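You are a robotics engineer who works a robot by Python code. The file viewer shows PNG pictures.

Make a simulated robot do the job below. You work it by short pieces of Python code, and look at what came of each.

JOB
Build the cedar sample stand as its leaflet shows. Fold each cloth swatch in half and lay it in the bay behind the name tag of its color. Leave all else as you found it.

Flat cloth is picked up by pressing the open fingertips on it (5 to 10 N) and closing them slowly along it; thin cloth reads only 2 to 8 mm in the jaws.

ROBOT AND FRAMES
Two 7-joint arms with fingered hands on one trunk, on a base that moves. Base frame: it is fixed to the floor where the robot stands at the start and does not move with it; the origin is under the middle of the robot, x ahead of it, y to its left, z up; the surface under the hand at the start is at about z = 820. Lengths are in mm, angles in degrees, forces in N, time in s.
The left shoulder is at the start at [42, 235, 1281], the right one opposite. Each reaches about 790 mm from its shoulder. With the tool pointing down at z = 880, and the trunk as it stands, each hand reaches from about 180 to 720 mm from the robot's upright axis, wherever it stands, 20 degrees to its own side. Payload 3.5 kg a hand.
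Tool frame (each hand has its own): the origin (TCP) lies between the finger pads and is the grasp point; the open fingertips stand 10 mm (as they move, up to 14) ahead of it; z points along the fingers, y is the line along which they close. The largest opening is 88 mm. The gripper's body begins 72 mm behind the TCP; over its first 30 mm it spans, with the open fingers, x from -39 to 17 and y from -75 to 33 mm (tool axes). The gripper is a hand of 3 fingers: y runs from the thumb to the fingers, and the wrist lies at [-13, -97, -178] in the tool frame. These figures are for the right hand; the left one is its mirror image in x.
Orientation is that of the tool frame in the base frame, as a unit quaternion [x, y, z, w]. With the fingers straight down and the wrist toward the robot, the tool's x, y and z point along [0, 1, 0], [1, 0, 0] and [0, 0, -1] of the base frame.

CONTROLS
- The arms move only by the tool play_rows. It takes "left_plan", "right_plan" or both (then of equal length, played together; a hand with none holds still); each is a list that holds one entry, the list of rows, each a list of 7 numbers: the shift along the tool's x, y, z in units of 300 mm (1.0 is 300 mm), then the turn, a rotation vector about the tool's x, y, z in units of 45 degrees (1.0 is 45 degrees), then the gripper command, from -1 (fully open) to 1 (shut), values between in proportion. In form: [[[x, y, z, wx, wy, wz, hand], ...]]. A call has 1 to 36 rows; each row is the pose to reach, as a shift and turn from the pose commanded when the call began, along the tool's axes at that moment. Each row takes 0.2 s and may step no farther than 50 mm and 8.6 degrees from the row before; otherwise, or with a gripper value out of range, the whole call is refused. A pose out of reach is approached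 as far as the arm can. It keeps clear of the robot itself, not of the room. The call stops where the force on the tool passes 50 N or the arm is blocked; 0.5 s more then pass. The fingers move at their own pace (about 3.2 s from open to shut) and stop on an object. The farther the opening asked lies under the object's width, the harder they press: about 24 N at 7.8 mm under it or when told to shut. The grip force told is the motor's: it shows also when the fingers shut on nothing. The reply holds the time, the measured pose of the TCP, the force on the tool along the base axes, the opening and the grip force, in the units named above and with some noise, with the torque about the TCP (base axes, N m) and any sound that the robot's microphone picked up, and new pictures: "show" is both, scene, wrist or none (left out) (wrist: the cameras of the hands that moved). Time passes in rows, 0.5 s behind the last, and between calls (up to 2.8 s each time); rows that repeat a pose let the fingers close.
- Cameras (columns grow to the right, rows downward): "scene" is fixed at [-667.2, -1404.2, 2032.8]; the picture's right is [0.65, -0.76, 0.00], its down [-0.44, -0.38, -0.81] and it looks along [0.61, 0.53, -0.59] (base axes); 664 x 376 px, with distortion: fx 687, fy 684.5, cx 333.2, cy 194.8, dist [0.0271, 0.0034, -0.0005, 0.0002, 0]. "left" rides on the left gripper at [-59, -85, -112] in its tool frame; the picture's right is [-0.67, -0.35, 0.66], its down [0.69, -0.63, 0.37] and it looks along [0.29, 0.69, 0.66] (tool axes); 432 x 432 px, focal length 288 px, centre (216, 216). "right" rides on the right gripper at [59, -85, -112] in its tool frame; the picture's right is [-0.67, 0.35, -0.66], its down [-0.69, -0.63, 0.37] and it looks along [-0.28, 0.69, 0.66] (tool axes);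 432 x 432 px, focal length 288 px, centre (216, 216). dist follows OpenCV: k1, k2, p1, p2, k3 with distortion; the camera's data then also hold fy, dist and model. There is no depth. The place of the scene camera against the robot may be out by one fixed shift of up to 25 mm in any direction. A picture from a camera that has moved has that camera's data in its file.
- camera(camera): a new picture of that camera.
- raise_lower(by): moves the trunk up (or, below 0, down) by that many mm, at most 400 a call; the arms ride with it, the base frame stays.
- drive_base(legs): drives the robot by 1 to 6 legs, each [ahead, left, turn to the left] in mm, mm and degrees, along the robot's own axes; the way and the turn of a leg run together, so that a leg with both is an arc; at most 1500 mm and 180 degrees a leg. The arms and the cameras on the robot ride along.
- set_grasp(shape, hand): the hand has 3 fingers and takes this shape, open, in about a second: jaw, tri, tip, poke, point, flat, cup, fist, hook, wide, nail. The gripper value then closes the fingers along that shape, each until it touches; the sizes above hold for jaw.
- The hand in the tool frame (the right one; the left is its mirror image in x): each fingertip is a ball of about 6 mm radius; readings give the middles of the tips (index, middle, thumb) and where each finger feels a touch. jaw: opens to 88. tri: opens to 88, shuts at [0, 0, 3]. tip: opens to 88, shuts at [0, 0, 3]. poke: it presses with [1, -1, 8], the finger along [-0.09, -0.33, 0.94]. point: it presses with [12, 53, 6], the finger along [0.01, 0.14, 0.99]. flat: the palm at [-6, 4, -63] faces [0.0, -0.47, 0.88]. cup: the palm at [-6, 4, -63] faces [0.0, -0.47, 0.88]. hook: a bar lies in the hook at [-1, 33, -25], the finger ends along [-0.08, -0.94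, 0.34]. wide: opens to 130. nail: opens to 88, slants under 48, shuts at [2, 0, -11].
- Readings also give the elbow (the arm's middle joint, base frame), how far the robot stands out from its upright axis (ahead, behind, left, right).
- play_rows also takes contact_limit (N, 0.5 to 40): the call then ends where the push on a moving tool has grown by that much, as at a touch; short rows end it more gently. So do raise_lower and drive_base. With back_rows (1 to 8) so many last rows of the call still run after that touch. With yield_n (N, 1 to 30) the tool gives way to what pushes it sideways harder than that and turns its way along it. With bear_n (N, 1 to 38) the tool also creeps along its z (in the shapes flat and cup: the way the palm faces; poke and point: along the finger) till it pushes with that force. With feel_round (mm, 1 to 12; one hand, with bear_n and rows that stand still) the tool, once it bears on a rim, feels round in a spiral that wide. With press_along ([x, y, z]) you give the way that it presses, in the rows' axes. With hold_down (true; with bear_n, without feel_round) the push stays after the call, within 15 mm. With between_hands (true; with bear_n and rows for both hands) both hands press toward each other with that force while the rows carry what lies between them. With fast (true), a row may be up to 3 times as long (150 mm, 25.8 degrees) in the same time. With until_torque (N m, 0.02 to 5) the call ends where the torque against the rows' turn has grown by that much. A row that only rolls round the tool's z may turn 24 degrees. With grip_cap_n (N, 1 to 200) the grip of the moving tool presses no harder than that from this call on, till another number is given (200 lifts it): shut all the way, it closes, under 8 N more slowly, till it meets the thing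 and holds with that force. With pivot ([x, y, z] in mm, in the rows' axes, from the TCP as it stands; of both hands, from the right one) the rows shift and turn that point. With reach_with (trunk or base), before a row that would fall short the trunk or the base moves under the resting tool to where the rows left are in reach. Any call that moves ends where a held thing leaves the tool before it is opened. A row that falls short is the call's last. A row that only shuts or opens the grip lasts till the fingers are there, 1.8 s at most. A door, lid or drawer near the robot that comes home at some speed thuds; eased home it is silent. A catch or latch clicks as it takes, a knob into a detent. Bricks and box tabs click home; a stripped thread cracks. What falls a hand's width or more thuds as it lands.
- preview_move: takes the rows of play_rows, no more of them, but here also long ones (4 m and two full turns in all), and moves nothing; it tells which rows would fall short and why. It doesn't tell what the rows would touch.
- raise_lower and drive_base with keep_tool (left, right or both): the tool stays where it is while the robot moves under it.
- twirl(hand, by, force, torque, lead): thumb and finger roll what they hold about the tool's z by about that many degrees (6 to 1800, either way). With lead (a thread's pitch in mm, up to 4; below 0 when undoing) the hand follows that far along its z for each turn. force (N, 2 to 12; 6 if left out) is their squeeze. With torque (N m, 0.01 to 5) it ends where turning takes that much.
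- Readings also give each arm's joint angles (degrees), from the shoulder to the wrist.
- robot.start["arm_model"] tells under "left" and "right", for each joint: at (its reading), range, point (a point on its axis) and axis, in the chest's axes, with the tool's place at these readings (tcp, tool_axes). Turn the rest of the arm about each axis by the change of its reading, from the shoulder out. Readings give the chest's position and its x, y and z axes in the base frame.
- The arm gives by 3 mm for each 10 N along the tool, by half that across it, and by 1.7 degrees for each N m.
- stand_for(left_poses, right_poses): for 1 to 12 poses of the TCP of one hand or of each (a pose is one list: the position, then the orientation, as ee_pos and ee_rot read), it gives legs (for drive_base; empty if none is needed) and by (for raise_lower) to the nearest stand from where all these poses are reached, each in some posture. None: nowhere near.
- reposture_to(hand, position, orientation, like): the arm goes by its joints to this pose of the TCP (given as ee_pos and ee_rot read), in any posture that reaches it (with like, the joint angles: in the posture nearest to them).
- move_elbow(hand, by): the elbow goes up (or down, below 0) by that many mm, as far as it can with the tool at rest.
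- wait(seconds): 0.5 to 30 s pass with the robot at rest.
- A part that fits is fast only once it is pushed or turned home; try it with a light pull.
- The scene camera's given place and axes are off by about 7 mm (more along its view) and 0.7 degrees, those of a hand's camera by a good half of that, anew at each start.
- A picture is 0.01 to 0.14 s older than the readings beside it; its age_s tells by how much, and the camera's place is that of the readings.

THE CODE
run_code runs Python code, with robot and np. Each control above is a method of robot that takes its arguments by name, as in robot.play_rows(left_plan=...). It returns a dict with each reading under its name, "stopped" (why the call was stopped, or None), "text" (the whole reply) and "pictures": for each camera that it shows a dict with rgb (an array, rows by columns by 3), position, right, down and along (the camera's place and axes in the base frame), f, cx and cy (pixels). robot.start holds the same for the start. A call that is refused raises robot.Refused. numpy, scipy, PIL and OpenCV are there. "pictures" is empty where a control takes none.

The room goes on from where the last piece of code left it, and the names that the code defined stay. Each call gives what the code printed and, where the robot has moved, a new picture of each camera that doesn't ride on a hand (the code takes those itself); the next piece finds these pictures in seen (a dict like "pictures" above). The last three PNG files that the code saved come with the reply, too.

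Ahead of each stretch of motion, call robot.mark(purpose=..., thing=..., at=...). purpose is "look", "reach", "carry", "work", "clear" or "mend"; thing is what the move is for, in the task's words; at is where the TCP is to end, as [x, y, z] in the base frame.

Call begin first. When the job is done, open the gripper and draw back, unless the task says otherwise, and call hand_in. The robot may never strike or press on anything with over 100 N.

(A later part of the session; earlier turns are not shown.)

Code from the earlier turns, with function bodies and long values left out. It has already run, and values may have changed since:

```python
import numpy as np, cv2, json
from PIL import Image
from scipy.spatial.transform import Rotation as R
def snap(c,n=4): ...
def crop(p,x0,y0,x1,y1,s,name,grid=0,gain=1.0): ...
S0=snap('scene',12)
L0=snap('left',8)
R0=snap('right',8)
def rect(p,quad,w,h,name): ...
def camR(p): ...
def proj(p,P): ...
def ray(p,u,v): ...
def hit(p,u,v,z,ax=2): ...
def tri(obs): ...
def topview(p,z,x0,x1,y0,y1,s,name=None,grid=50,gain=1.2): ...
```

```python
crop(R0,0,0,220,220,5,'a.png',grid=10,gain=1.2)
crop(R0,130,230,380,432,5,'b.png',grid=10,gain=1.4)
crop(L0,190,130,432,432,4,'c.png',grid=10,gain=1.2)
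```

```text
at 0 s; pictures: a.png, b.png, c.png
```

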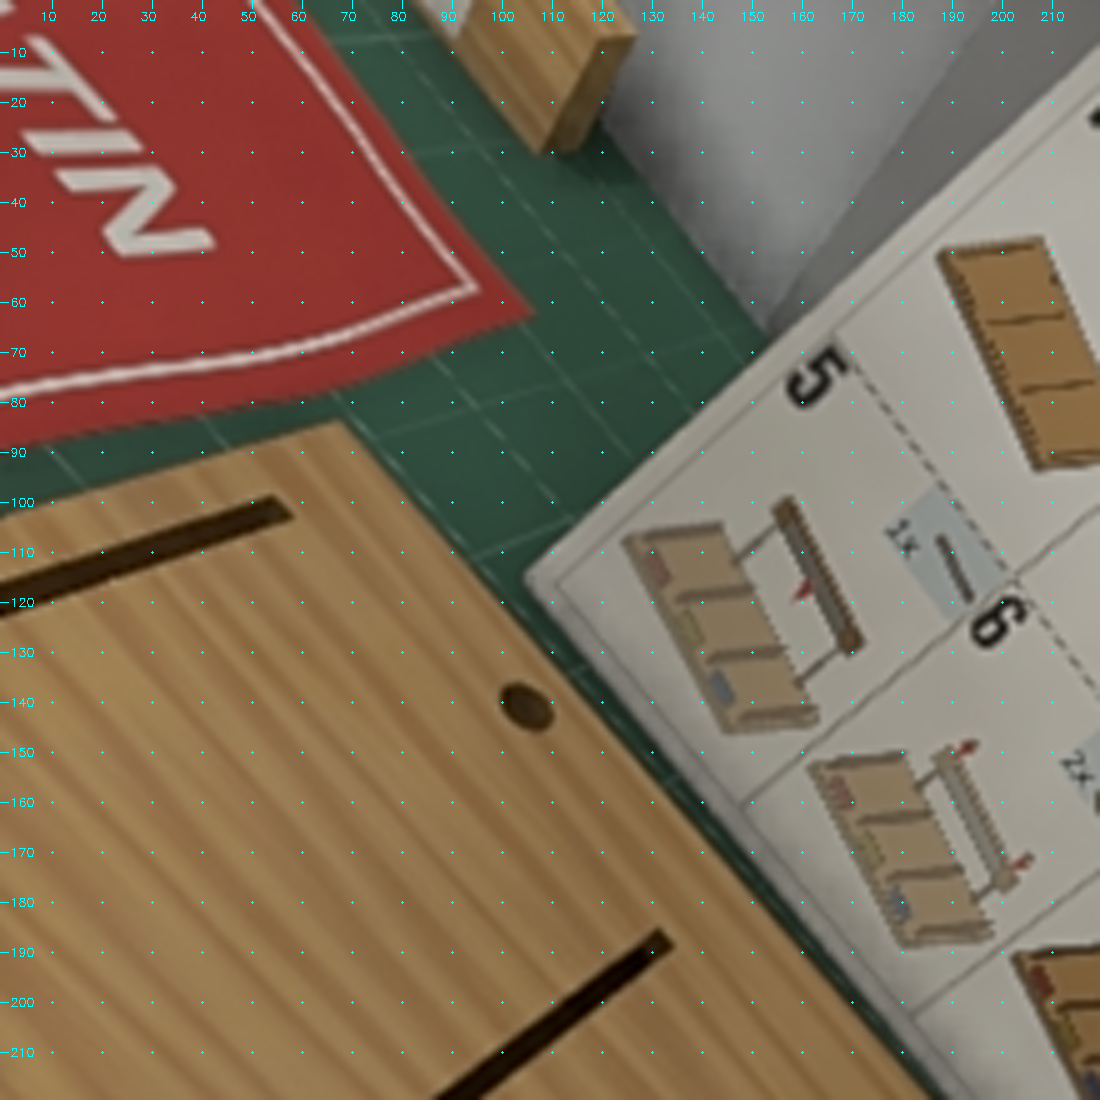

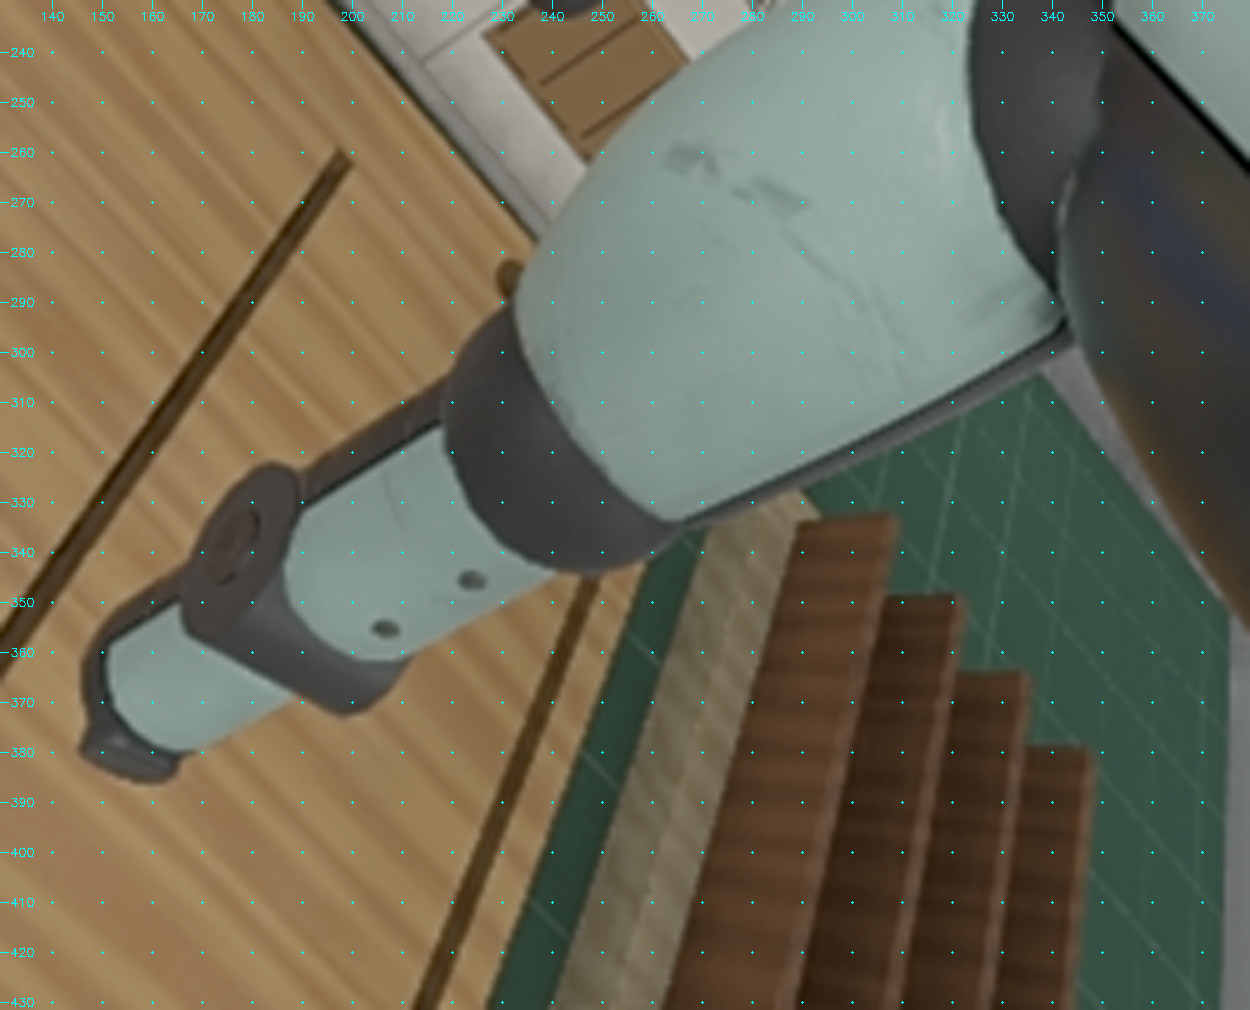

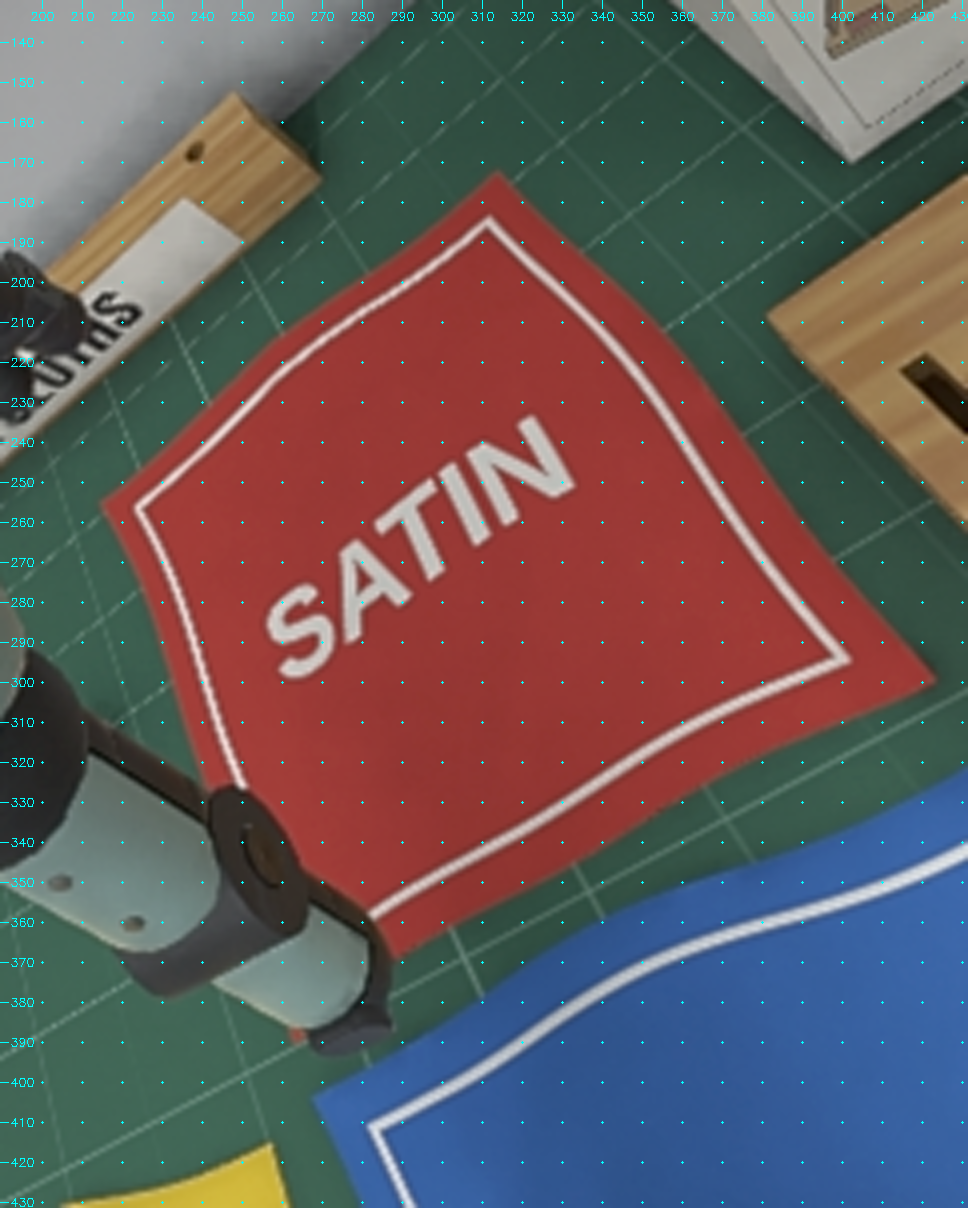

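```python
from scipy.optimize import least_squares
PIC={}; OBS=[]
def reg(name,p,cam,tool=None):
    p=dict(p); p['cam']=cam
    if tool is not None: p['tool']=tool
    PIC[name]=p
st=robot.start
def toolof(r,h): return (np.array(r[h+'_ee_pos'],float),R.from_quat(r[h+'_ee_rot']))
reg('S0',S0,'scene'); reg('L0',L0,'left',toolof(st,'left')); reg('R0',R0,'right',toolof(st,'right'))
def ob(pic,x0,y0,s,d):
    for k,(X,Y) in d.items(): OBS.append((pic,k,x0+X/s-.5,y0+Y/s-.5))
ob('S0',205,160,9,dict(cFL=(116,522),cBL=(964,92),s1f=(250,497),s1b=(917,158),hL=(1127,235),s2f=(583,742),t1l=(266,579),t1r=(450,716),t2l=(604,832),t2r=(806,981),rwFR=(678,206),bwBL=(184,25)))
ob('S0',290,200,7,dict(s2b=(383,4),s3b=(676,181),s3f=(143,506),s4b=(996,381),s4f=(465,744),hR=(865,258),cBR=(1106,361),cFR=(424,835),cFRb=(421,895),t3l=(168,587),t3r=(348,719)))
ob('S0',135,80,6,dict(rwBR=(1177,463),rBR=(1216,461),yBR=(511,460),bBL=(547,470),sgFRb=(1229,375),sgHR=(1204,256),lfBL=(1199,594)))
ob('R0',0,0,5,dict(rwBR=(476,288),rBR=(536,314),cBL=(337,419),s1b=(284,505),hL=(526,706),s2b=(667,936),sgFRb=(541,155),lfBL=(523,578)))
ob('R0',130,230,5,dict(s3b=(347,156)))
ob('L0',190,130,4,dict(rBR=(498,169),rwBR=(488,220),rwFR=(847,659),cBL=(765,317),s1b=(914,361),bwBL=(373,1128),bBL=(312,1099),yBR=(273,1142),sgFRb=(323,180),sgHR=(195,152),lfBL=(852,164)))
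BP=dict(bx=455.,by=-420.,yaw=-5.5,zt=848.,zb=820.,W=270.,D=178.,pitch=165.,sf=-140.,sb=140.,tx=-160.,tw=45.,hx=158.,hy=165.)
def bpts(b):
    L={}
    for i in range(4):
        L[f's{i+1}f']=(b['sf'],(1.5-i)*b['pitch'],b['zt']); L[f's{i+1}b']=(b['sb'],(1.5-i)*b['pitch'],b['zt'])
    for i in range(3):
        L[f't{i+1}l']=(b['tx'],(1-i)*b['pitch']+b['tw'],b['zt']); L[f't{i+1}r']=(b['tx'],(1-i)*b['pitch']-b['tw'],b['zt'])
    L['hL']=(b['hx'],b['hy'],b['zt']); L['hR']=(b['hx'],-b['hy'],b['zt'])
    for n,sx,sy in [('FL',-1,1),('FR',-1,-1),('BL',1,1),('BR',1,-1)]:
        L['c'+n]=(sx*b['D'],sy*b['W'],b['zt']); L['c'+n+'b']=(sx*b['D'],sy*b['W'],b['zb'])
    Rz=R.from_euler('z',b['yaw'],degrees=True).as_matrix()
    return {k:Rz@np.array(v)+[b['bx'],b['by'],0] for k,v in L.items()}
CAL={'scene':np.zeros(6),'left':np.zeros(6),'right':np.zeros(6)}
def cal(p,C=None):
    C=C or CAL; c=C[p['cam']]; M=camR(p); q=dict(p)
    q['position']=p['position']+M@c[:3]; M2=M@R.from_rotvec(np.radians(c[3:])).as_matrix()
    q['right'],q['down'],q['along']=M2.T; return q
FREE={}
ZP={'rwBR':2,'rBR':2,'rwFR':2,'bwBL':2,'bBL':2,'yBR':2,'sgFRb':0}
def bundle(verbose=True,zprior=(820,3)):
    global BP,CAL,FREE
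    bk=list(BP); names=sorted({k for _,k,_,_ in OBS}-set(bpts(BP)))
    for n in names:
        if n not in FREE:
            o=[(cal(PIC[p]),u,v) for p,k,u,v in OBS if k==n]
            FREE[n]=tri(o)[0] if len(o)>1 else hit(*o[0],850)
    x0=np.r_[[BP[k] for k in bk],CAL['scene'],CAL['left'],CAL['right'],np.concatenate([FREE[n] for n in names])]
    nb=len(bk)
    def unpack(x):
        return dict(zip(bk,x[:nb])),{'scene':x[nb:nb+6],'left':x[nb+6:nb+12],'right':x[nb+12:nb+18]},dict(zip(names,x[nb+18:].reshape(-1,3)))
    byp={}
    for p,k,u,v in OBS: byp.setdefault(p,[]).append((k,u,v))
    def res(x):
        b,C,F=unpack(x); P={**bpts(b),**F}; r=[]
        for p,l in byp.items():
            r.append((proj(cal(PIC[p],C),np.array([P[k] for k,_,_ in l]))-np.array([[u,v] for _,u,v in l])).ravel()/0.5)
        r+= [C['scene']/[15,15,18,.5,.5,.5],C['left']/[2.5,2.5,3,.3,.3,.3],C['right']/[2.5,2.5,3,.3,.3,.3],[(b['zb']-zprior[0])/zprior[1]],[(F[k][2]-b['zb']-z)/1.5 for k,z in ZP.items() if k in F]]
        return np.concatenate(r)
    s=least_squares(res,x0,loss='soft_l1',f_scale=2)
    BP,CAL,FREE=unpack(s.x); sd=np.sqrt(np.diag(np.linalg.pinv(s.jac.T@s.jac)))
    if verbose:
        print({k:(round(float(BP[k]),2),round(float(sd[i]),2)) for i,k in enumerate(bk)})
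        for i,k in enumerate(CAL): print(k,np.array2string(CAL[k],precision=2),np.array2string(sd[nb+6*i:nb+6*i+6],precision=2))
        print({k:np.round(v,1).tolist() for k,v in FREE.items()})
        P={**bpts(BP),**FREE}
        e=[(p,k,np.round(proj(cal(PIC[p]),P[k])-[u,v],1).tolist()) for p,k,u,v in OBS]
        print('rms',np.sqrt(np.mean([np.square(x[2]) for x in e])),[x for x in e if np.abs(x[2]).max()>0.9])
bundle()
S=cal(PIC['S0'])
for n,uv in dict(d1top=(403.9,304.5),d2top=(420,314.3),d4top=(453.6,338.5),d1bot=(402.8,317.5),trayFL=(362.5,335.8),trayFLb=(362.3,343),post1=(385.3,331),post2=(435,368),ytagL=(383.5,346),ytagR=(414,368)).items():
    print(n,[hit(S,*uv,z) for z in (820,838,880)])
```

```text
{'bx': (432.53, 2.66), 'by': (-417.19, 2.68), 'yaw': (-6.02, 0.26), 'zt': (851.15, 2.46), 'zb': (820.02, 2.51), 'W': (271.62, 1.83), 'D': (179.91, 1.44), 'pitch': (167.42, 1.13), 'sf': (-140.55, 1.4), 'sb': (140.99, 1.29), 'tx': (-161.97, 1.45), 'tw': (46.44, 0.75), 'hx': (160.32, 1.56), 'hy': (167.72, 1.31)}
scene [-1.17 -4.29 -0.3   0.29 -0.35  0.22] [ 9.5   4.48 11.94  0.12  0.26  0.21]
left [ 0.24 -0.88  0.91  0.39 -0.09 -0.01] [2.22 2.15 2.2  0.26 0.26 0.24]
right [-0.58  0.18 -1.3  -0.03 -0.21 -0.25] [2.12 2.1  2.42 0.21 0.25 0.2 ]
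{'bBL': [538.5, 128.4, 822.2], 'bwBL': [521.3, 111.3, 821.6], 'lfBL': [676.9, -226.5, 823.3], 'rBR': [785.3, -146.7, 822.5], 'rwBR': [770.3, -129.0, 821.4], 'rwFR': [553.0, -107.8, 821.8], 'sgFRb': [861.2, -88.9, 820.2], 'sgHR': [876.3, -57.7, 879.3], 'yBR': [534.5, 150.8, 821.8]}
rms 0.17492855684535902 []
d1top [array([ 372.3, -720.1,  820. ]), array([ 356.9, -730.2,  838. ]), array([ 321. , -753.7,  880. ])]
d2top [array([ 370.6, -769.8,  820. ]), array([ 355.2, -779.2,  838. ]), array([ 319.4, -801. ,  880. ])]
d4top [array([ 357.3, -874.9,  820. ]), array([ 342.1, -882.7,  838. ]), array([ 306.8, -900.9,  880. ])]
d1bot [array([ 334.5, -744.4,  820. ]), array([ 319.7, -754.2,  838. ]), array([ 285.1, -776.9,  880. ])]
trayFL [array([ 224.3, -707.7,  820. ]), array([ 211.1, -718. ,  838. ]), array([ 180.4, -742. ,  880. ])]
trayFLb [array([ 206.5, -721.6,  820. ]), array([ 193.6, -731.6,  838. ]), array([ 163.5, -755.1,  880. ])]
post1 [array([ 271.6, -739.2,  820. ]), array([ 257.7, -749. ,  838. ]), array([ 225.3, -771.9,  880. ])]
post2 [array([ 255.3, -891.7,  820. ]), array([ 241.7, -899.3,  838. ]), array([ 209.9, -916.9,  880. ])]
ytagL [array([ 231.5, -764.7,  820. ]), array([ 218.2, -774.1,  838. ]), array([ 187.2, -796.1,  880. ])]
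ytagR [array([ 224.6, -856.1,  820. ]), array([ 211.4, -864.2,  838. ]), array([ 180.6, -883.1,  880. ])]
at 0 s; pictures: none, as the robot has not moved
```

```python
AM=robot.start['arm_model']
LAST=robot.start
def chest(r=None):
    r=r or LAST; A=np.array(r['chest axes'],float).T; U,_,Vt=np.linalg.svd(A); return np.array(r['chest position'],float),U@Vt
def fk(h,q,ch=None):
    m=AM[h]; cp,cR=ch or chest(); Rm=np.eye(3); t=np.zeros(3); pts=[]
    for i in range(7):
        p=np.array(m['point'][i]); a=np.array(m['axis'][i]); a=a/np.linalg.norm(a)
        pts.append(cp+cR@(Rm@p+t))
        Ri=R.from_rotvec(a*np.radians(q[i]-m['at'][i])).as_matrix()
        t=Rm@(p-Ri@p)+t; Rm=Rm@Ri
    T=np.array(m['tool_axes']).T
    return cp+cR@(Rm@np.array(m['tcp'])+t),cR@Rm@T,np.array(pts)
def ik(h,pos,rot,q0,ch=None,w=0.02):
    rg=np.array(AM[h]['range']); M=rot.as_matrix()
    def f(q):
        p,Rm,_=fk(h,q,ch); return np.r_[p-pos,200*R.from_matrix(Rm@M.T).as_rotvec(),w*(q-q0)]
    s=least_squares(f,np.clip(q0,rg[:,0]+2.1,rg[:,1]-2.1),bounds=(rg[:,0]+2,rg[:,1]-2))
    return s.x,np.linalg.norm(s.fun[:6])
def ori(yaw,tilt=0,roll=0):
    # yaw: azimuth of tool y (thumb->fingers); tilt: tool z leans toward tool y by that much
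    a=np.radians(yaw); y=np.array([np.cos(a),np.sin(a),0]); z=np.array([0,0,-1.]); x=np.cross(y,z)
    return R.from_matrix(np.stack([x,y,z],1))*R.from_euler('x',-tilt,degrees=True)*R.from_euler('y',roll,degrees=True)
def pose(p,r): return list(map(float,p))+list(map(float,r.as_quat()))
print(fk('right',LAST['right_joint angles'])[0],fk('left',LAST['left_joint angles'])[0])
print(ori(0).as_quat(), ori(0,20).as_matrix())
Rc=cal(PIC['R0'])
print('table right', hit(Rc,376,352,820),hit(Rc,374,431,820),hit(Rc,338,304,820))
for uv in [(308,332),(321.5,348.5),(334.5,364),(348,379)]: print(hit(Rc,*uv,880))
print('front edge',hit(S,205,230,820),hit(S,290,296,820),hit(S,385,376,820))
P=bpts(BP)
sl=[(P[f's{i}f']+P[f's{i}b'])/2 for i in range(1,5)]
print(sl)
dv=[np.array([460-5*i,-768-49*i,870]) for i in range(4)]
for i in range(4):
    print(i,robot.stand_for(right_poses=[pose(dv[i],ori(84)),pose(dv[i]+[0,0,80],ori(84)),pose(sl[i]+[0,0,20],ori(84)),pose(sl[i]+[0,0,90],ori(84))]))
print(robot.stand_for(right_poses=[pose(dv[0],ori(84)),pose(dv[3],ori(84)),pose(sl[0]+[0,0,20],ori(84))]))
print(robot.stand_for(left_poses=[pose([880,110,870],ori(-6))]))
```

```text
[ 360.6 -396.5 1122.1] [ 527.7  -59.2 1128.4]
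[0.7 0.7 0.  0. ] [[ 0.   0.9  0.3]
 [ 1.   0.   0. ]
 [ 0.   0.3 -0.9]]
table right [  795.  -1197.9   820. ] [  575.5 -1174.6   820. ] [ 815.9 -984.   820. ]
[ 600.1 -793.3  880. ]
[ 594.  -843.3  880. ]
[ 588.7 -892.9  880. ]
[ 585.2 -946.1  880. ]
front edge [ 245.8 -113.8  820. ] [ 209.5 -484.3  820. ] [ 164.1 -820.7  820. ]
[array([ 459.1, -167.5,  851.2]), array([ 441.5, -334. ,  851.2]), array([ 424. , -500.5,  851.2]), array([ 406.4, -667. ,  851.2])]
0 {'stopped': None, 'text': 'legs: [[150.0, -225.0, 0.0]]\nby: -200.0', 'legs': [[150.0, -225.0, 0.0]], 'by': -200.0, 'pictures': {}}
1 {'stopped': None, 'text': 'legs: [[75.0, -375.0, 0.0]]\nby: -100.0', 'legs': [[75.0, -375.0, 0.0]], 'by': -100.0, 'pictures': {}}
2 {'stopped': None, 'text': 'legs: [[75.0, -375.0, 0.0]]\nby: -200.0', 'legs': [[75.0, -375.0, 0.0]], 'by': -200.0, 'pictures': {}}
3 {'stopped': None, 'text': 'legs: [[150.0, -375.0, 0.0]]\nby: -200.0', 'legs': [[150.0, -375.0, 0.0]], 'by': -200.0, 'pictures': {}}
{'stopped': None, 'text': 'legs: [[150.0, -300.0, 0.0]]\nby: -200.0', 'legs': [[150.0, -300.0, 0.0]], 'by': -200.0, 'pictures': {}}
{'stopped': None, 'text': 'legs: [[150.0, 0.0, 0.0], [0.0, 0.0, -15.0]]\nby: -200.0', 'legs': [[150.0, 0.0, 0.0], [0.0, 0.0, -15.0]], 'by': -200.0, 'pictures': {}}
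at 0 s; pictures: scene
```

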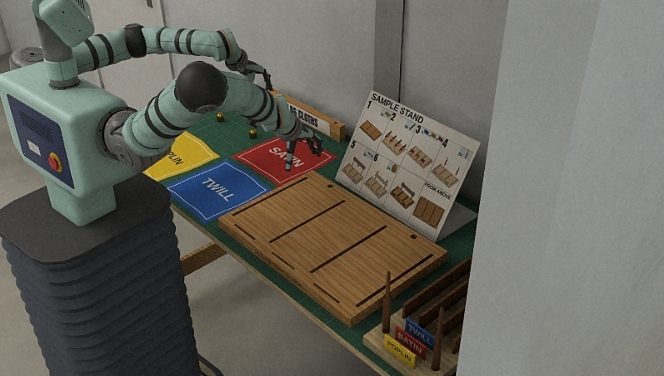

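```python
crop(S0,0,130,260,376,4,'a.png',grid=20,gain=2.0)
for z in (950,1000,1050,1100):
    print(z,[hit(S,*uv,z) for uv in [(169,192),(171,203),(165,212),(55,262),(42,262),(0,232),(0,210)]])
print([hit(S,*uv,z) for uv in [(200,357),(222,372)] for z in (0,100,200,300)])
print([hit(S,*uv,z) for uv in [(183,262),(215,243),(226,252),(183,275)] for z in (200,400,600)])
```

```text
950 [array([194.1, -46.9, 950. ]), array([165.5, -92.2, 950. ]), array([ 129.9, -112.5,  950. ]), array([-165.4,  -74. ,  950. ]), array([-185.5,  -50.4,  950. ]), array([-193. ,  135.7,  950. ]), array([-146.7,  224.8,  950. ])]
1000 [array([ 154.6, -109.3, 1000. ]), array([ 127.2, -152.4, 1000. ]), array([  93.3, -171.8, 1000. ]), array([-188.5, -135.1, 1000. ]), array([-207.6, -112.6, 1000. ]), array([-214.8,   65. , 1000. ]), array([-170.6,  149.9, 1000. ])]
1050 [array([ 115. , -171.6, 1050. ]), array([  88.9, -212.7, 1050. ]), array([  56.6, -231.1, 1050. ]), array([-211.5, -196.2, 1050. ]), array([-229.7, -174.8, 1050. ]), array([-236.6,   -5.8, 1050. ]), array([-194.5,   75.1, 1050. ])]
1100 [array([  75.4, -234. , 1100. ]), array([  50.7, -273. , 1100. ]), array([  20. , -290.5, 1100. ]), array([-234.6, -257.3, 1100. ]), array([-251.9, -237. , 1100. ]), array([-258.4,  -76.6, 1100. ]), array([-218.4,    0.2, 1100. ])]
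[array([335.1, 163.9,   0. ]), array([285.9,  87. , 100. ]), array([236.7,  10.1, 200. ]), array([187.6, -66.7, 300. ]), array([341.4,  44.9,   0. ]), array([291.9, -26.2, 100. ]), array([242.4, -97.2, 200. ]), array([ 193. , -168.2,  300. ])]
[array([516. , 449.3, 200. ]), array([387.3, 247.7, 400. ]), array([258.5,  46.1, 600. ]), array([680.3, 443.1, 200. ]), array([533.7, 242.2, 400. ]), array([387. ,  41.3, 600. ]), array([671.2, 364.1, 200. ]), array([525.5, 171.8, 400. ]), array([379.9, -20.5, 600. ]), array([466.3, 387.5, 200. ]), array([342.9, 192.6, 400. ]), array([219.6,  -2.2, 600. ])]
at 0 s; pictures: a.png
```

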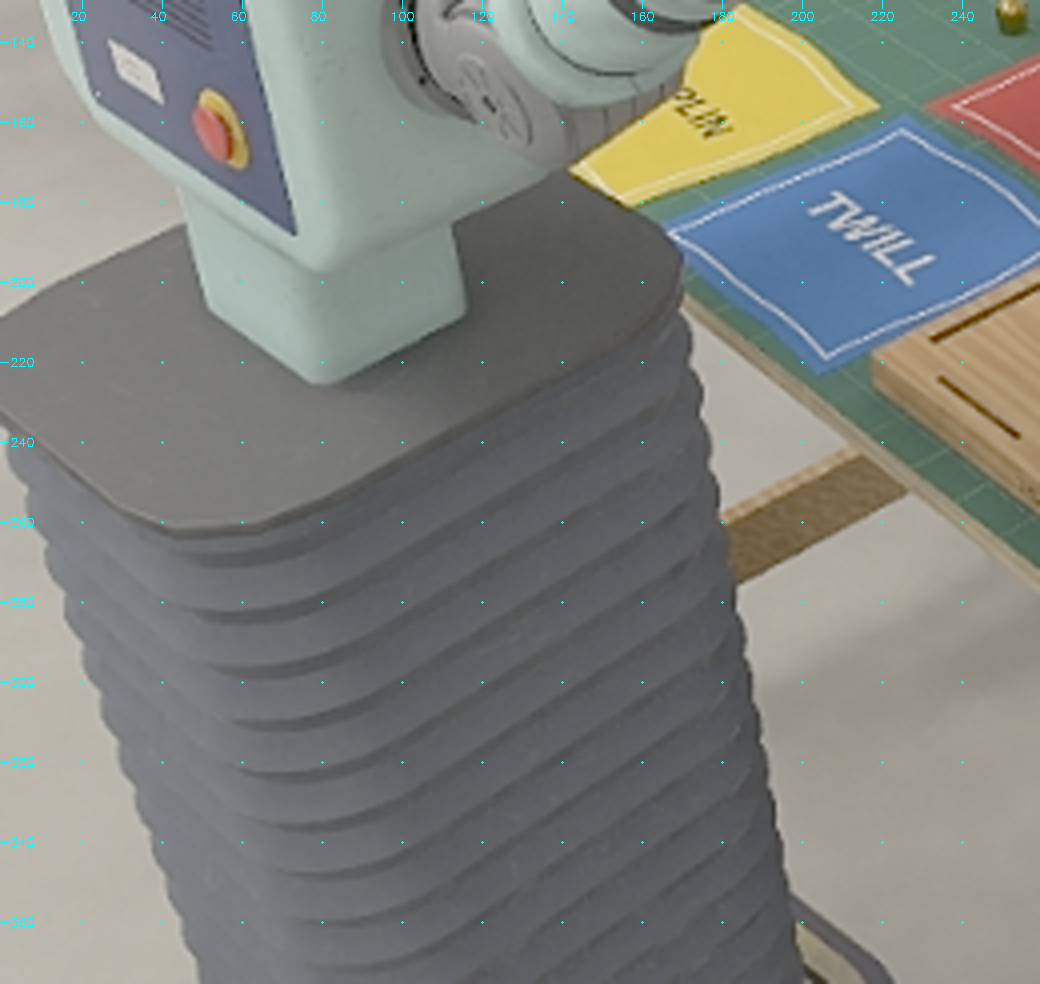

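```python
YAW=-6.0
RT=R.from_euler('z',YAW,degrees=True).as_matrix()
def T(u,v,z): return RT@np.array([u,v,z],float)
def iT(p): return RT.T@np.asarray(p,float)
cp0,cR0=chest(robot.start)
def ch_at(u,v,dz,hd=YAW):
    Rz=R.from_euler('z',hd-0.2,degrees=True).as_matrix()
    return T(u,v,dz)+Rz@(cp0-[0.7,-3.6,0]),Rz@cR0
qR=np.array(LAST['right_joint angles']); qL=np.array(LAST['left_joint angles'])
def test(h,ch,poses,q):
    for n,p,r in poses:
        q,e=ik(h,p,r,q,ch); pts=fk(h,q,ch)[2]
        print('  ',n,np.round(q),round(e,1),'elbow',np.round(iT(pts[3])),'sw',round(np.linalg.norm(pts[5]-pts[1])))
    return q
for (u,v,dz) in [(40,-290,-150),(40,-330,-200)]:
    print(u,v,dz)
    ch=ch_at(u,v,dz)
    ps=[('mid',T(450,-650,1000),ori(40))]
    for i in range(4):
        ps+=[(f'd{i}',T(540,-716-49*i,870),ori(84)),(f's{i}',T(474,-118.6-167.3*i,870),ori(84))]
    ps+=[('tagY',T(298,-793,870),ori(-6)),('t2',T(312,-370,880),ori(-6)),('t1',T(312,-202,880),ori(-6)),('post',T(334,-717,950),ori(-6)),('post2',T(334,-869,950),ori(-6)),('hL',T(634,-202,960),ori(-6)),('hR',T(634,-537,960),ori(-6))]
    test('right',ch,ps,qR)
    test('left',ch,[('a',T(450,0,1050),ori(-50)),('b',T(474,50,1000),ori(-96))],qL)
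```

```text
40 -290 -150
   mid [-30. 122.  22. 105. 156. -47. -33.] 0.1 elbow [ 122. -783. 1259.] sw 402
   d0 [-64. 140.  37.  87. 162. -48. -82.] 100.0 elbow [ 215. -741. 1245.] sw 466
   s0 [-64. 145.  67. 130. 111.  -6. -17.] 276.7 elbow [ 237. -712. 1259.] sw 301
   d1 [-64. 137.  36.  84. 162. -50. -86.] 110.8 elbow [ 202. -752. 1242.] sw 475
   s1 [-64. 145.  58. 123. 146. -13. -56.] 155.5 elbow [ 237. -715. 1256.] sw 330
   d2 [-64. 134.  34.  81. 162. -52. -90.] 123.4 elbow [ 192. -760. 1239.] sw 485
   s2 [-64. 145.  49. 111. 162. -28. -73.] 64.6 elbow [ 236. -718. 1252.] sw 380
   d3 [-64. 132.  32.  77. 162. -54. -93.] 137.9 elbow [ 183. -767. 1236.] sw 494
   s3 [-64. 139.  41.  99. 162. -44. -78.] 55.7 elbow [ 213. -742. 1245.] sw 424
   tagY [-64.  76.  44. 123.  89. -43.  20.] 0.1 elbow [ -74. -803. 1132.] sw 333
   t2 [-64. 145.  62. 142.  73. -54. 119.] 89.5 elbow [ 237. -714. 1257.] sw 246
   t1 [-64. 145.  72. 142.  74. -43. 118.] 203.2 elbow [ 236. -711. 1261.] sw 246
   post [-64.  84.  59. 134.  91. -58.  46.] 0.0 elbow [ -36. -814. 1160.] sw 284
   post2 [-52.  79.  52. 104. 113. -64.   8.] 0.0 elbow [ -42. -814. 1122.] sw 406
   hL [-64. 145.  72. 118.  65. -34. 105.] 257.2 elbow [ 236. -711. 1261.] sw 353
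   hR [-64. 145.  56.  96.  87. -34.  70.] 63.7 elbow [ 237. -715. 1255.] sw 435
   a [  38.   55.    8.  117.  130. -131.   48.] 0.0 elbow [ 238.  182. 1008.] sw 356
   b [  42.   53.    3.   89.  160. -153.    8.] 0.0 elbow [ 256.  169. 1008.] sw 459
40 -330 -200
   mid [-22. 125.  24. 108. 155. -51. -21.] 0.0 elbow [ 121. -811. 1229.] sw 393
   d0 [-64. 139.  45.  86. 162. -56. -74.] 80.6 elbow [ 214. -780. 1197.] sw 469
   s0 [-64. 145.  73. 130. 110.  -7. -11.] 288.7 elbow [ 236. -751. 1212.] sw 303
   d1 [-64. 136.  44.  83. 162. -58. -78.] 90.3 elbow [ 202. -791. 1194.] sw 478
   s1 [-64. 145.  66. 123. 139. -15. -42.] 160.5 elbow [ 237. -753. 1209.] sw 330
   d2 [-64. 134.  42.  80. 162. -61. -81.] 101.5 elbow [ 191. -800. 1191.] sw 488
   s2 [-64. 145.  57. 110. 162. -33. -65.] 58.5 elbow [ 237. -755. 1205.] sw 383
   d3 [-64. 132.  40.  76. 162. -63. -85.] 114.4 elbow [ 183. -806. 1188.] sw 498
   s3 [-64. 138.  49.  99. 162. -52. -68.] 39.6 elbow [ 211. -782. 1198.] sw 425
   tagY [-64.  74.  54. 132.  91. -56.  32.] 0.0 elbow [ -82. -839. 1082.] sw 291
   t2 [-64. 145.  76. 142.  87. -61. 118.] 94.1 elbow [ 236. -750. 1213.] sw 246
   t1 [-64. 145.  81. 142.  81. -47. 118.] 214.6 elbow [ 235. -749. 1215.] sw 246
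   post [-64.  87.  71. 139. 100. -69.  57.] 0.0 elbow [ -21. -855. 1124.] sw 262
   post2 [-57.  80.  64. 112. 115. -71.  20.] 0.0 elbow [ -46. -853. 1088.] sw 376
   hL [-64. 145.  77. 117.  69. -35. 103.] 273.4 elbow [ 236. -750. 1214.] sw 354
   hR [-64. 145.  66.  97.  92. -42.  71.] 66.3 elbow [ 237. -753. 1209.] sw 433
   a [  43.   62.   11.  109.  141. -136.   48.] 0.0 elbow [237. 158. 998.] sw 389
   b [  50.   74.  -16.   82.  162. -130.  -17.] 5.6 elbow [ 226.  174. 1051.] sw 480
at 0 s; pictures: none, as the robot has not moved
```

```python
rng=np.random.default_rng(0)
def margin(h,q):
    rg=np.array(AM[h]['range']); return np.minimum(q-rg[:,0],rg[:,1]-q).min()
def allik(h,p,r,ch,n=25):
    rg=np.array(AM[h]['range']); out=[]
    for i in range(n):
        q0=rng.uniform(rg[:,0],rg[:,1]); q,e=ik(h,p,r,q0,ch,w=0.001)
        if e<1: out.append(q)
    return sorted(out,key=lambda q:(np.sign(q[5]),q[0]))
ch=ch_at(40,-310,-150)
for n,p,r in [('d0',T(540,-716,870),ori(84)),('s0',T(474,-118,870),ori(84)),('tag',T(312,-370,880),ori(-6)),('tag180',T(312,-370,880),ori(174))]:
    print(n)
    for q in allik('right',p,r,ch,30): print('   ',np.round(q),round(margin('right',q)),np.round(iT(fk('right',q,ch)[2][3])))
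```

```text
d0
    [  47.   52.  -14.   52.  135. -129.  -45.] 29 [ 274. -749. 1018.]
    [  48.   37.   18.   52.  128. -162.  -23.] 2 [ 296. -701.  984.]
    [  48.   37.   18.   52.  128. -162.  -23.] 2 [ 296. -701.  984.]
    [  50.   58.  -29.   52.  142. -118.  -51.] 22 [ 270. -762. 1040.]
    [  90.   65. -127.   53. -162.  -87.  -91.] 2 [ 301. -744. 1169.]
    [  90.   65. -127.   53. -162.  -87.  -91.] 2 [ 301. -744. 1169.]
    [  90.   65. -127.   53. -162.  -87.  -91.] 2 [ 301. -744. 1169.]
    [  96.   29.  145.   53.  -61. -118. -107.] 2 [ 373. -615. 1154.]
    [  96.   29.  145.   53.  -61. -118. -107.] 2 [ 373. -615. 1154.]
    [  96.   60. -145.   53. -147.  -87.  -98.] 2 [ 315. -725. 1183.]
    [  47.   45.    1.   52. -161.  142.   33.] 3 [ 282. -729.  999.]
    [  48.   52.  -15.   52. -136.  128.   43.] 28 [ 274. -750. 1019.]
    [  49.   56.  -22.   52. -126.  123.   46.] 38 [ 271. -757. 1031.]
    [  49.   56.  -25.   52. -123.  121.   47.] 41 [ 271. -759. 1034.]
    [  50.   57.  -27.   52. -120.  120.   48.] 44 [ 270. -761. 1037.]
    [  51.   59.  -32.   52. -115.  117.   49.] 47 [ 269. -764. 1045.]
    [ 76.  69. -94.  53. -60.  92.  48.] 51 [ 282. -767. 1132.]
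    [ 80.  18. 102.  53.  52. 162. -34.] 2 [ 373. -590. 1068.]
    [ 80.  18. 102.  53.  52. 162. -34.] 2 [ 373. -590. 1068.]
    [ 90.  23. 128.  53.  48. 133. -16.] 19 [ 377. -598. 1122.]
    [  96.   61. -143.   53.  -19.   87.   32.] 4 [ 313. -727. 1182.]
    [  96.   60. -145.   53.  -17.   87.   31.] 2 [ 315. -725. 1183.]
    [ 96.  29. 145.  53.  40. 118.  -6.] 2 [ 373. -615. 1154.]
s0
    [  56.  -21.  -14.   63.   66. -107.   -9.] 2 [ 280. -393.  957.]
    [  56.  -21.  -14.   63.   66. -107.   -9.] 2 [ 280. -393.  957.]
    [  57.  -20.  -15.   63.   66. -106.   -9.] 3 [ 282. -395.  957.]
    [ 72.   2. -54.  64.  95. -77.  -4.] 25 [ 351. -466. 1017.]
    [ 74.   3. -56.  64.  97. -75.  -4.] 26 [ 354. -469. 1024.]
    [ 94.   9. -89.  64. 125. -47. -15.] 32 [ 374. -469. 1119.]
    [ 117.    1. -127.   64. -162.  -31.  -62.] 2 [ 343. -407. 1206.]
    [ 117.    1. -127.   64. -162.  -31.  -62.] 2 [ 343. -407. 1206.]
    [ 117.    1. -128.   64. -159.  -31.  -64.] 5 [ 341. -404. 1208.]
    [  75.    3.  -58.   64. -122.   73.  135.] 26 [ 357. -470. 1029.]
    [ 87.   9. -79.  64. -94.  55. 141.] 31 [ 373. -475. 1090.]
    [ 112.    4. -119.   64.  -18.   31.  115.] 27 [ 354. -424. 1193.]
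    [ 119.   -1. -132.   64.   14.   32.   94.] 15 [ 335. -395. 1212.]
    [ 125.   -8. -145.   63.   40.   39.   78.] 2 [ 312. -364. 1221.]
tag
tag180
    [  56.   28.  -52.  109.  162. -146.  -28.] 2 [ 331. -622.  976.]
    [  60.   31.  -57.  110.  157. -135.  -38.] 7 [ 340. -630.  999.]
    [  61.   31.  -57.  110.  157. -134.  -39.] 7 [ 341. -631. 1001.]
    [ 90.  40. -91. 110. 154. -92. -76.] 10 [ 370. -628. 1148.]
    [ 136.   13. -145.  109. -150.  -64. -144.] 2 [ 308. -442. 1313.]
    [ 136.   13. -145.  109. -150.  -64. -144.] 2 [ 308. -442. 1313.]
    [  52.   24.  -47.  109. -152.  162.   22.] 2 [ 320. -610.  954.]
    [  66.   34.  -64.  110. -112.  123.   46.] 34 [ 351. -637. 1032.]
    [  70.   36.  -68.  110. -106.  117.   48.] 34 [ 356. -640. 1051.]
    [ 101.   38. -104.  110.  -67.   81.   46.] 34 [ 369. -605. 1197.]
    [ 129.   22. -136.  109.  -21.   63.   16.] 11 [ 331. -492. 1300.]
at 0 s; pictures: none, as the robot has not moved
```

```python
from scipy.spatial.transform import Slerp
CMD={h:toolof(robot.start,h) for h in ('left','right')}
GRIP={'left':-1.0,'right':-1.0}
def g_of(w): return float(np.clip(1-2*w/88.,-1,1))
def mkpath(h,wps,v=40.,w=7.5,acc=14.,blend=25.,vend=None,start=None,g0=None):
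    """wps: list of (pos,rot or None,grip or None); smooth rows through them"""
    p0,r0=start or CMD[h]; P=[np.array(p0,float)]; Q=[r0]; G=[GRIP[h] if g0 is None else g0]
    for x in wps:
        P.append(np.array(x[0],float)); Q.append(x[1] if len(x)>1 and x[1] is not None else Q[-1]); G.append(x[2] if len(x)>2 and x[2] is not None else G[-1])
    seg=[max(np.linalg.norm(P[i+1]-P[i]),np.degrees((Q[i].inv()*Q[i+1]).magnitude())*v/w,1e-3) for i in range(len(P)-1)]
    s=np.r_[0,np.cumsum(seg)]; Ltot=s[-1]; P=np.array(P); sl=Slerp(s,R.concatenate(Q))
    def pos(t): return np.array([np.interp(t,s,P[:,k]) for k in range(3)])
    ts=np.linspace(0,Ltot,400); ve=0 if vend is None else vend
    vel=np.minimum(v,np.minimum(np.sqrt(2*acc*ts+ (acc/2)**2),np.sqrt(2*acc*(Ltot-ts)+max(ve,acc/2)**2)))
    tt=np.r_[0,np.cumsum(np.diff(ts)/((vel[1:]+vel[:-1])/2))]; n=max(1,int(np.ceil(tt[-1])))
    out=[]
    for t in np.interp(np.arange(1,n+1)*tt[-1]/n,tt,ts):
        b=min(blend,t,Ltot-t); tq=np.linspace(t-b,t+b,9).clip(0,Ltot)
        out.append((np.mean([pos(x) for x in tq],0),sl(tq).mean(),float(np.interp(t,s,G))))
    return out
def torows(h,path,start=None):
    p0,r0=start or CMD[h]
    return [[*map(float,r0.inv().apply(p-p0)/300),*map(float,np.degrees((r0.inv()*r).as_rotvec())/45),float(np.clip(g,-1,1))] for p,r,g in path]
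def show(r,hs=('left','right')):
    print('t',r['time_s'],'stopped:',r['stopped'])
    for h in hs:
        p,q=toolof(r,h); M=RT.T@q.as_matrix()
        print(' ',h,'T',np.array2string(iT(p),precision=1),'yaw %.2f'%np.degrees(np.arctan2(M[1,1],M[0,1])),'zax',np.array2string(M[:,2],precision=3),'F',iT(r[h+'_wrist_force']),'Tq',np.array2string(iT(r[h+'_torque']),precision=2),'w',r[h+'_gripper_width'],'gf',r[h+'_gripper_force'],'q',np.round(r[h+'_joint angles']))
    known={'stopped','text','time_s','pictures','trunk travel left (down, up)','robot x, y, heading','stands out','chest position','chest axes'}
    for k in r:
        if k not in known and not any(k==hh+'_'+s for hh in('left','right') for s in('ee_pos','ee_rot','wrist_force','torque','gripper_width','gripper_force','shape','fingertips','joint angles','elbow')): print('  ',k,r[k])
def sync(r,hs=('left','right')):
    for h in hs: CMD[h]=toolof(r,h)
def play(left=None,right=None,quiet=False,**kw):
    global LAST
    paths={h:list(p) for h,p in (('left',left),('right',right)) if p}
    n=max(len(p) for p in paths.values())
    for p in paths.values(): p+= [p[-1]]*(n-len(p))
    assert n<=36,n
    r=robot.play_rows(**{h+'_plan':[torows(h,p)] for h,p in paths.items()},**kw); LAST=r
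    for h,p in paths.items():
        GRIP[h]=p[-1][2]; m=toolof(r,h)
        if r['stopped'] or any(k in kw for k in('bear_n','yield_n')) or np.linalg.norm(m[0]-p[-1][0])>6: CMD[h]=m
        else: CMD[h]=(p[-1][0],p[-1][1])
    if not quiet: show(r,list(paths))
    return r
def prev(h,path):
    r=robot.preview_move(**{h+'_plan':[torows(h,path)]}); print(h,len(path),r['text'])
def oT(yaw,tilt=0,roll=0): return ori(yaw+YAW,tilt,roll)
pR=np.array([490,-380,1160.]); pL=np.array([430,330,1170.])
pr=mkpath('right',[(pR,ori(90))]); pl=mkpath('left',[(pL,ori(-90))])
prev('right',pr); prev('left',pl)
for h,pp,q in (('right',pr,qR),('left',pl,qL)):
    for p,r,g in pp[::2]+[pp[-1]]:
        q,e=ik(h,p,r,q); print(np.round(q),round(e,1))
print('targets')
for q in allik('right',pR,ori(90),chest(),20): print('   ',np.round(q),round(margin('right',q)),np.round(fk('right',q)[2][3]))
```

```text
right 14 every row is in reach
right fingertips at the last pose, as now bent (base frame): [[484.0, -330.0, 1160.0], [498.0, -329.0, 1159.0], [489.0, -429.0, 1161.0]]
left 14 every row is in reach
left fingertips at the last pose, as now bent (base frame): [[423.0, 282.0, 1169.0], [437.0, 281.0, 1168.0], [428.0, 381.0, 1170.0]]
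[ 10. 132. -27. 129.  93. -24.  49.] 0.0
[ 18. 122. -29. 123. 113. -33.  20.] 0.0
[ 22. 110. -26. 114. 128. -48.  -2.] 0.0
[ 31.  98. -26. 104. 136. -67. -13.] 0.0
[ 42.  88. -29.  93. 143. -85. -22.] 0.0
[  52.   79.  -33.   80.  151. -103.  -28.] 0.0
[  61.   72.  -37.   68.  158. -119.  -33.] 0.0
[  63.   70.  -38.   65.  159. -122.  -34.] 0.0
[  87.   23.  -64.   85.   84. -106.  107.] 0.0
[  81.   35.  -59.   98.   85. -101.   92.] 0.0
[ 72.  47. -50. 107.  90. -93.  68.] 0.0
[ 63.  56. -39. 110. 102. -89.  42.] 0.0
[ 54.  63. -29. 107. 119. -92.  17.] 0.0
[  49.   68.  -22.  100.  138. -103.   -4.] 0.0
[  48.   72.  -20.   92.  153. -116.  -17.] 0.0
[  48.   72.  -20.   90.  156. -119.  -19.] 0.0
targets
    [  67.   73.  -48.   65.  162. -117.  -39.] 2 [ 220. -480. 1286.]
    [  67.   73.  -48.   65.  162. -117.  -39.] 2 [ 220. -480. 1286.]
    [ 106.   18.  118.   66.  -15. -162.  -74.] 2 [ 337. -243. 1351.]
    [ 115.   72. -136.   65. -162.  -93.  -76.] 2 [ 227. -438. 1409.]
    [ 115.   72. -136.   65. -162.  -93.  -76.] 2 [ 227. -438. 1409.]
    [ 115.   72. -136.   65. -162.  -93.  -76.] 2 [ 227. -438. 1409.]
    [ 115.   72. -136.   65. -162.  -93.  -76.] 2 [ 227. -438. 1409.]
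    [ 115.   72. -136.   65. -162.  -93.  -76.] 2 [ 227. -438. 1409.]
    [ 115.   72. -136.   65. -162.  -93.  -76.] 2 [ 227. -438. 1409.]
    [  61.   68.  -32.   65. -112.  127.   60.] 37 [ 227. -474. 1256.]
    [  63.   70.  -38.   65. -106.  123.   61.] 41 [ 224. -477. 1267.]
    [ 88.  78. -87.  66. -69. 102.  61.] 60 [ 215. -474. 1344.]
    [106.  18. 118.  66.  21. 162. -38.] 2 [ 337. -243. 1350.]
    [ 107.   76. -120.   66.  -49.   95.   54.] 27 [ 221. -454. 1388.]
    [118.  30. 145.  65.  24. 124.  -6.] 2 [ 312. -277. 1415.]
at 0 s; pictures: scene
```

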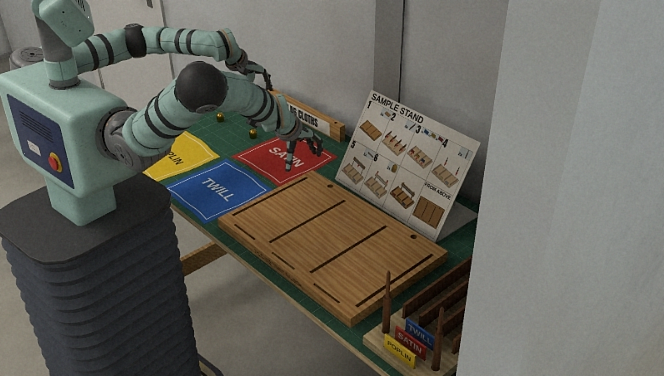

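```python
def shot(name,h,n=4):
    global LAST
    ims=[];ps=[];qs=[];cp=[];cm=[]
    for i in range(n):
        r=robot.camera(camera=h); p=r['pictures'][h]; ims.append(p['rgb'].astype(np.float32)); cp.append(p['position']); cm.append(np.stack([p['right'],p['down'],p['along']]))
    p=dict(p); p['rgb']=np.clip(np.mean(ims,0),0,255).astype(np.uint8); p['position']=np.mean(cp,0); p['right'],p['down'],p['along']=np.mean(cm,0)
    reg(name,p,h,toolof(LAST,h) if h!='scene' else None)
    if h!='scene': PIC[name]['tips']=LAST[h+'_fingertips']
    PIC[name]['sd']=np.std(cp,0)
    return PIC[name]
def save2(name,fn,s=2,gain=1.2,grid=0):
    p=PIC[name]; crop(p,0,0,p['rgb'].shape[1],p['rgb'].shape[0],s,fn,grid,gain)
pR=np.array([490,-385,1130.]); pL=np.array([430,340,1140.])
robot.mark(purpose='reach',thing='first divider',at=pR.tolist())
r=play(right=mkpath('right',[(pR,ori(90),g_of(30))]),left=mkpath('left',[(pL,ori(-90))]))
print(r['text'])
shot('R1','right');shot('L1','left'); print(PIC['R1']['sd'])
save2('R1','a.png');save2('L1','b.png')
```

```text
t 4.0 stopped: None
  left T [ 391.3  384.1 1140.5] yaw -83.66 zax [ 0.006 -0.001 -1.   ] F [-0.   0.1 -1.1] Tq [ 0.07 -0.15 -0.22] w 87.5 gf 0.1 q [  46.   78.  -27.   92.  154. -108.  -30.]
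  right T [ 526.4 -330.8 1131. ] yaw 96.00 zax [ 0.    -0.002 -1.   ] F [-1.  -0.6  1. ] Tq [-0.03 -0.06 -0.15] w 28.6 gf 0.1 q [  58.   69.  -35.   67.  156. -120.  -36.]
   left joints allow a turn about the tool's z of [10.0, -150.0]
   right joints allow a turn about the tool's z of [170.0, -10.0]
time_s: 4.0
left_ee_pos: [429.3, 341.1, 1140.5]
left_ee_rot: [1.0, 0.003, 0.003, 0.001]
left_wrist_force: [0.0, 0.1, -1.1]
left_torque: [0.05, -0.16, -0.22]
left_gripper_width: 87.5
left_gripper_force: 0.1
left_shape: jaw
left_fingertips: [[-4.9, 49.0, 1.7], [9.2, 50.0, 3.0], [-0.1, -50.3, 1.4]]
left_joint angles: [45.9, 77.7, -26.8, 91.5, 154.1, -108.2, -30.1]
left_elbow: [168.0, 510.0, 1250.0]
right_ee_pos: [488.9, -384.0, 1131.0]
right_ee_rot: [0.0, 1.0, -0.001, 0.0]
right_wrist_force: [-1.1, -0.5, 1.0]
right_torque: [-0.04, -0.06, -0.15]
right_gripper_width: 28.6
right_gripper_force: 0.1
right_shape: jaw
right_fingertips: [[5.4, 21.1, 3.3], [-8.9, 20.5, 2.4], [0.1, -20.7, 3.3]]
right_joint angles: [57.8, 69.4, -35.1, 66.9, 155.9, -120.2, -36.3]
right_elbow: [218.0, -480.0, 1250.0]
left joints allow a turn about the tool's z of: [10.0, -150.0]
right joints allow a turn about the tool's z of: [170.0, -10.0]
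trunk travel left (down, up): [-339.0, 116.0]
robot x, y, heading: [0.7, -3.6, 0.2]
stands out: [560.0, 230.0, 580.0, 550.0]
chest position: [-15.6, 0.0, 1263.2]
chest axes: [[0.9992, 0.0001, -0.04], [-0.0001, 1.0, 0.0], [0.04, 0.0, 0.9992]]
[0. 0. 0.]
at 4 s; pictures: scene, a.png, b.png
```

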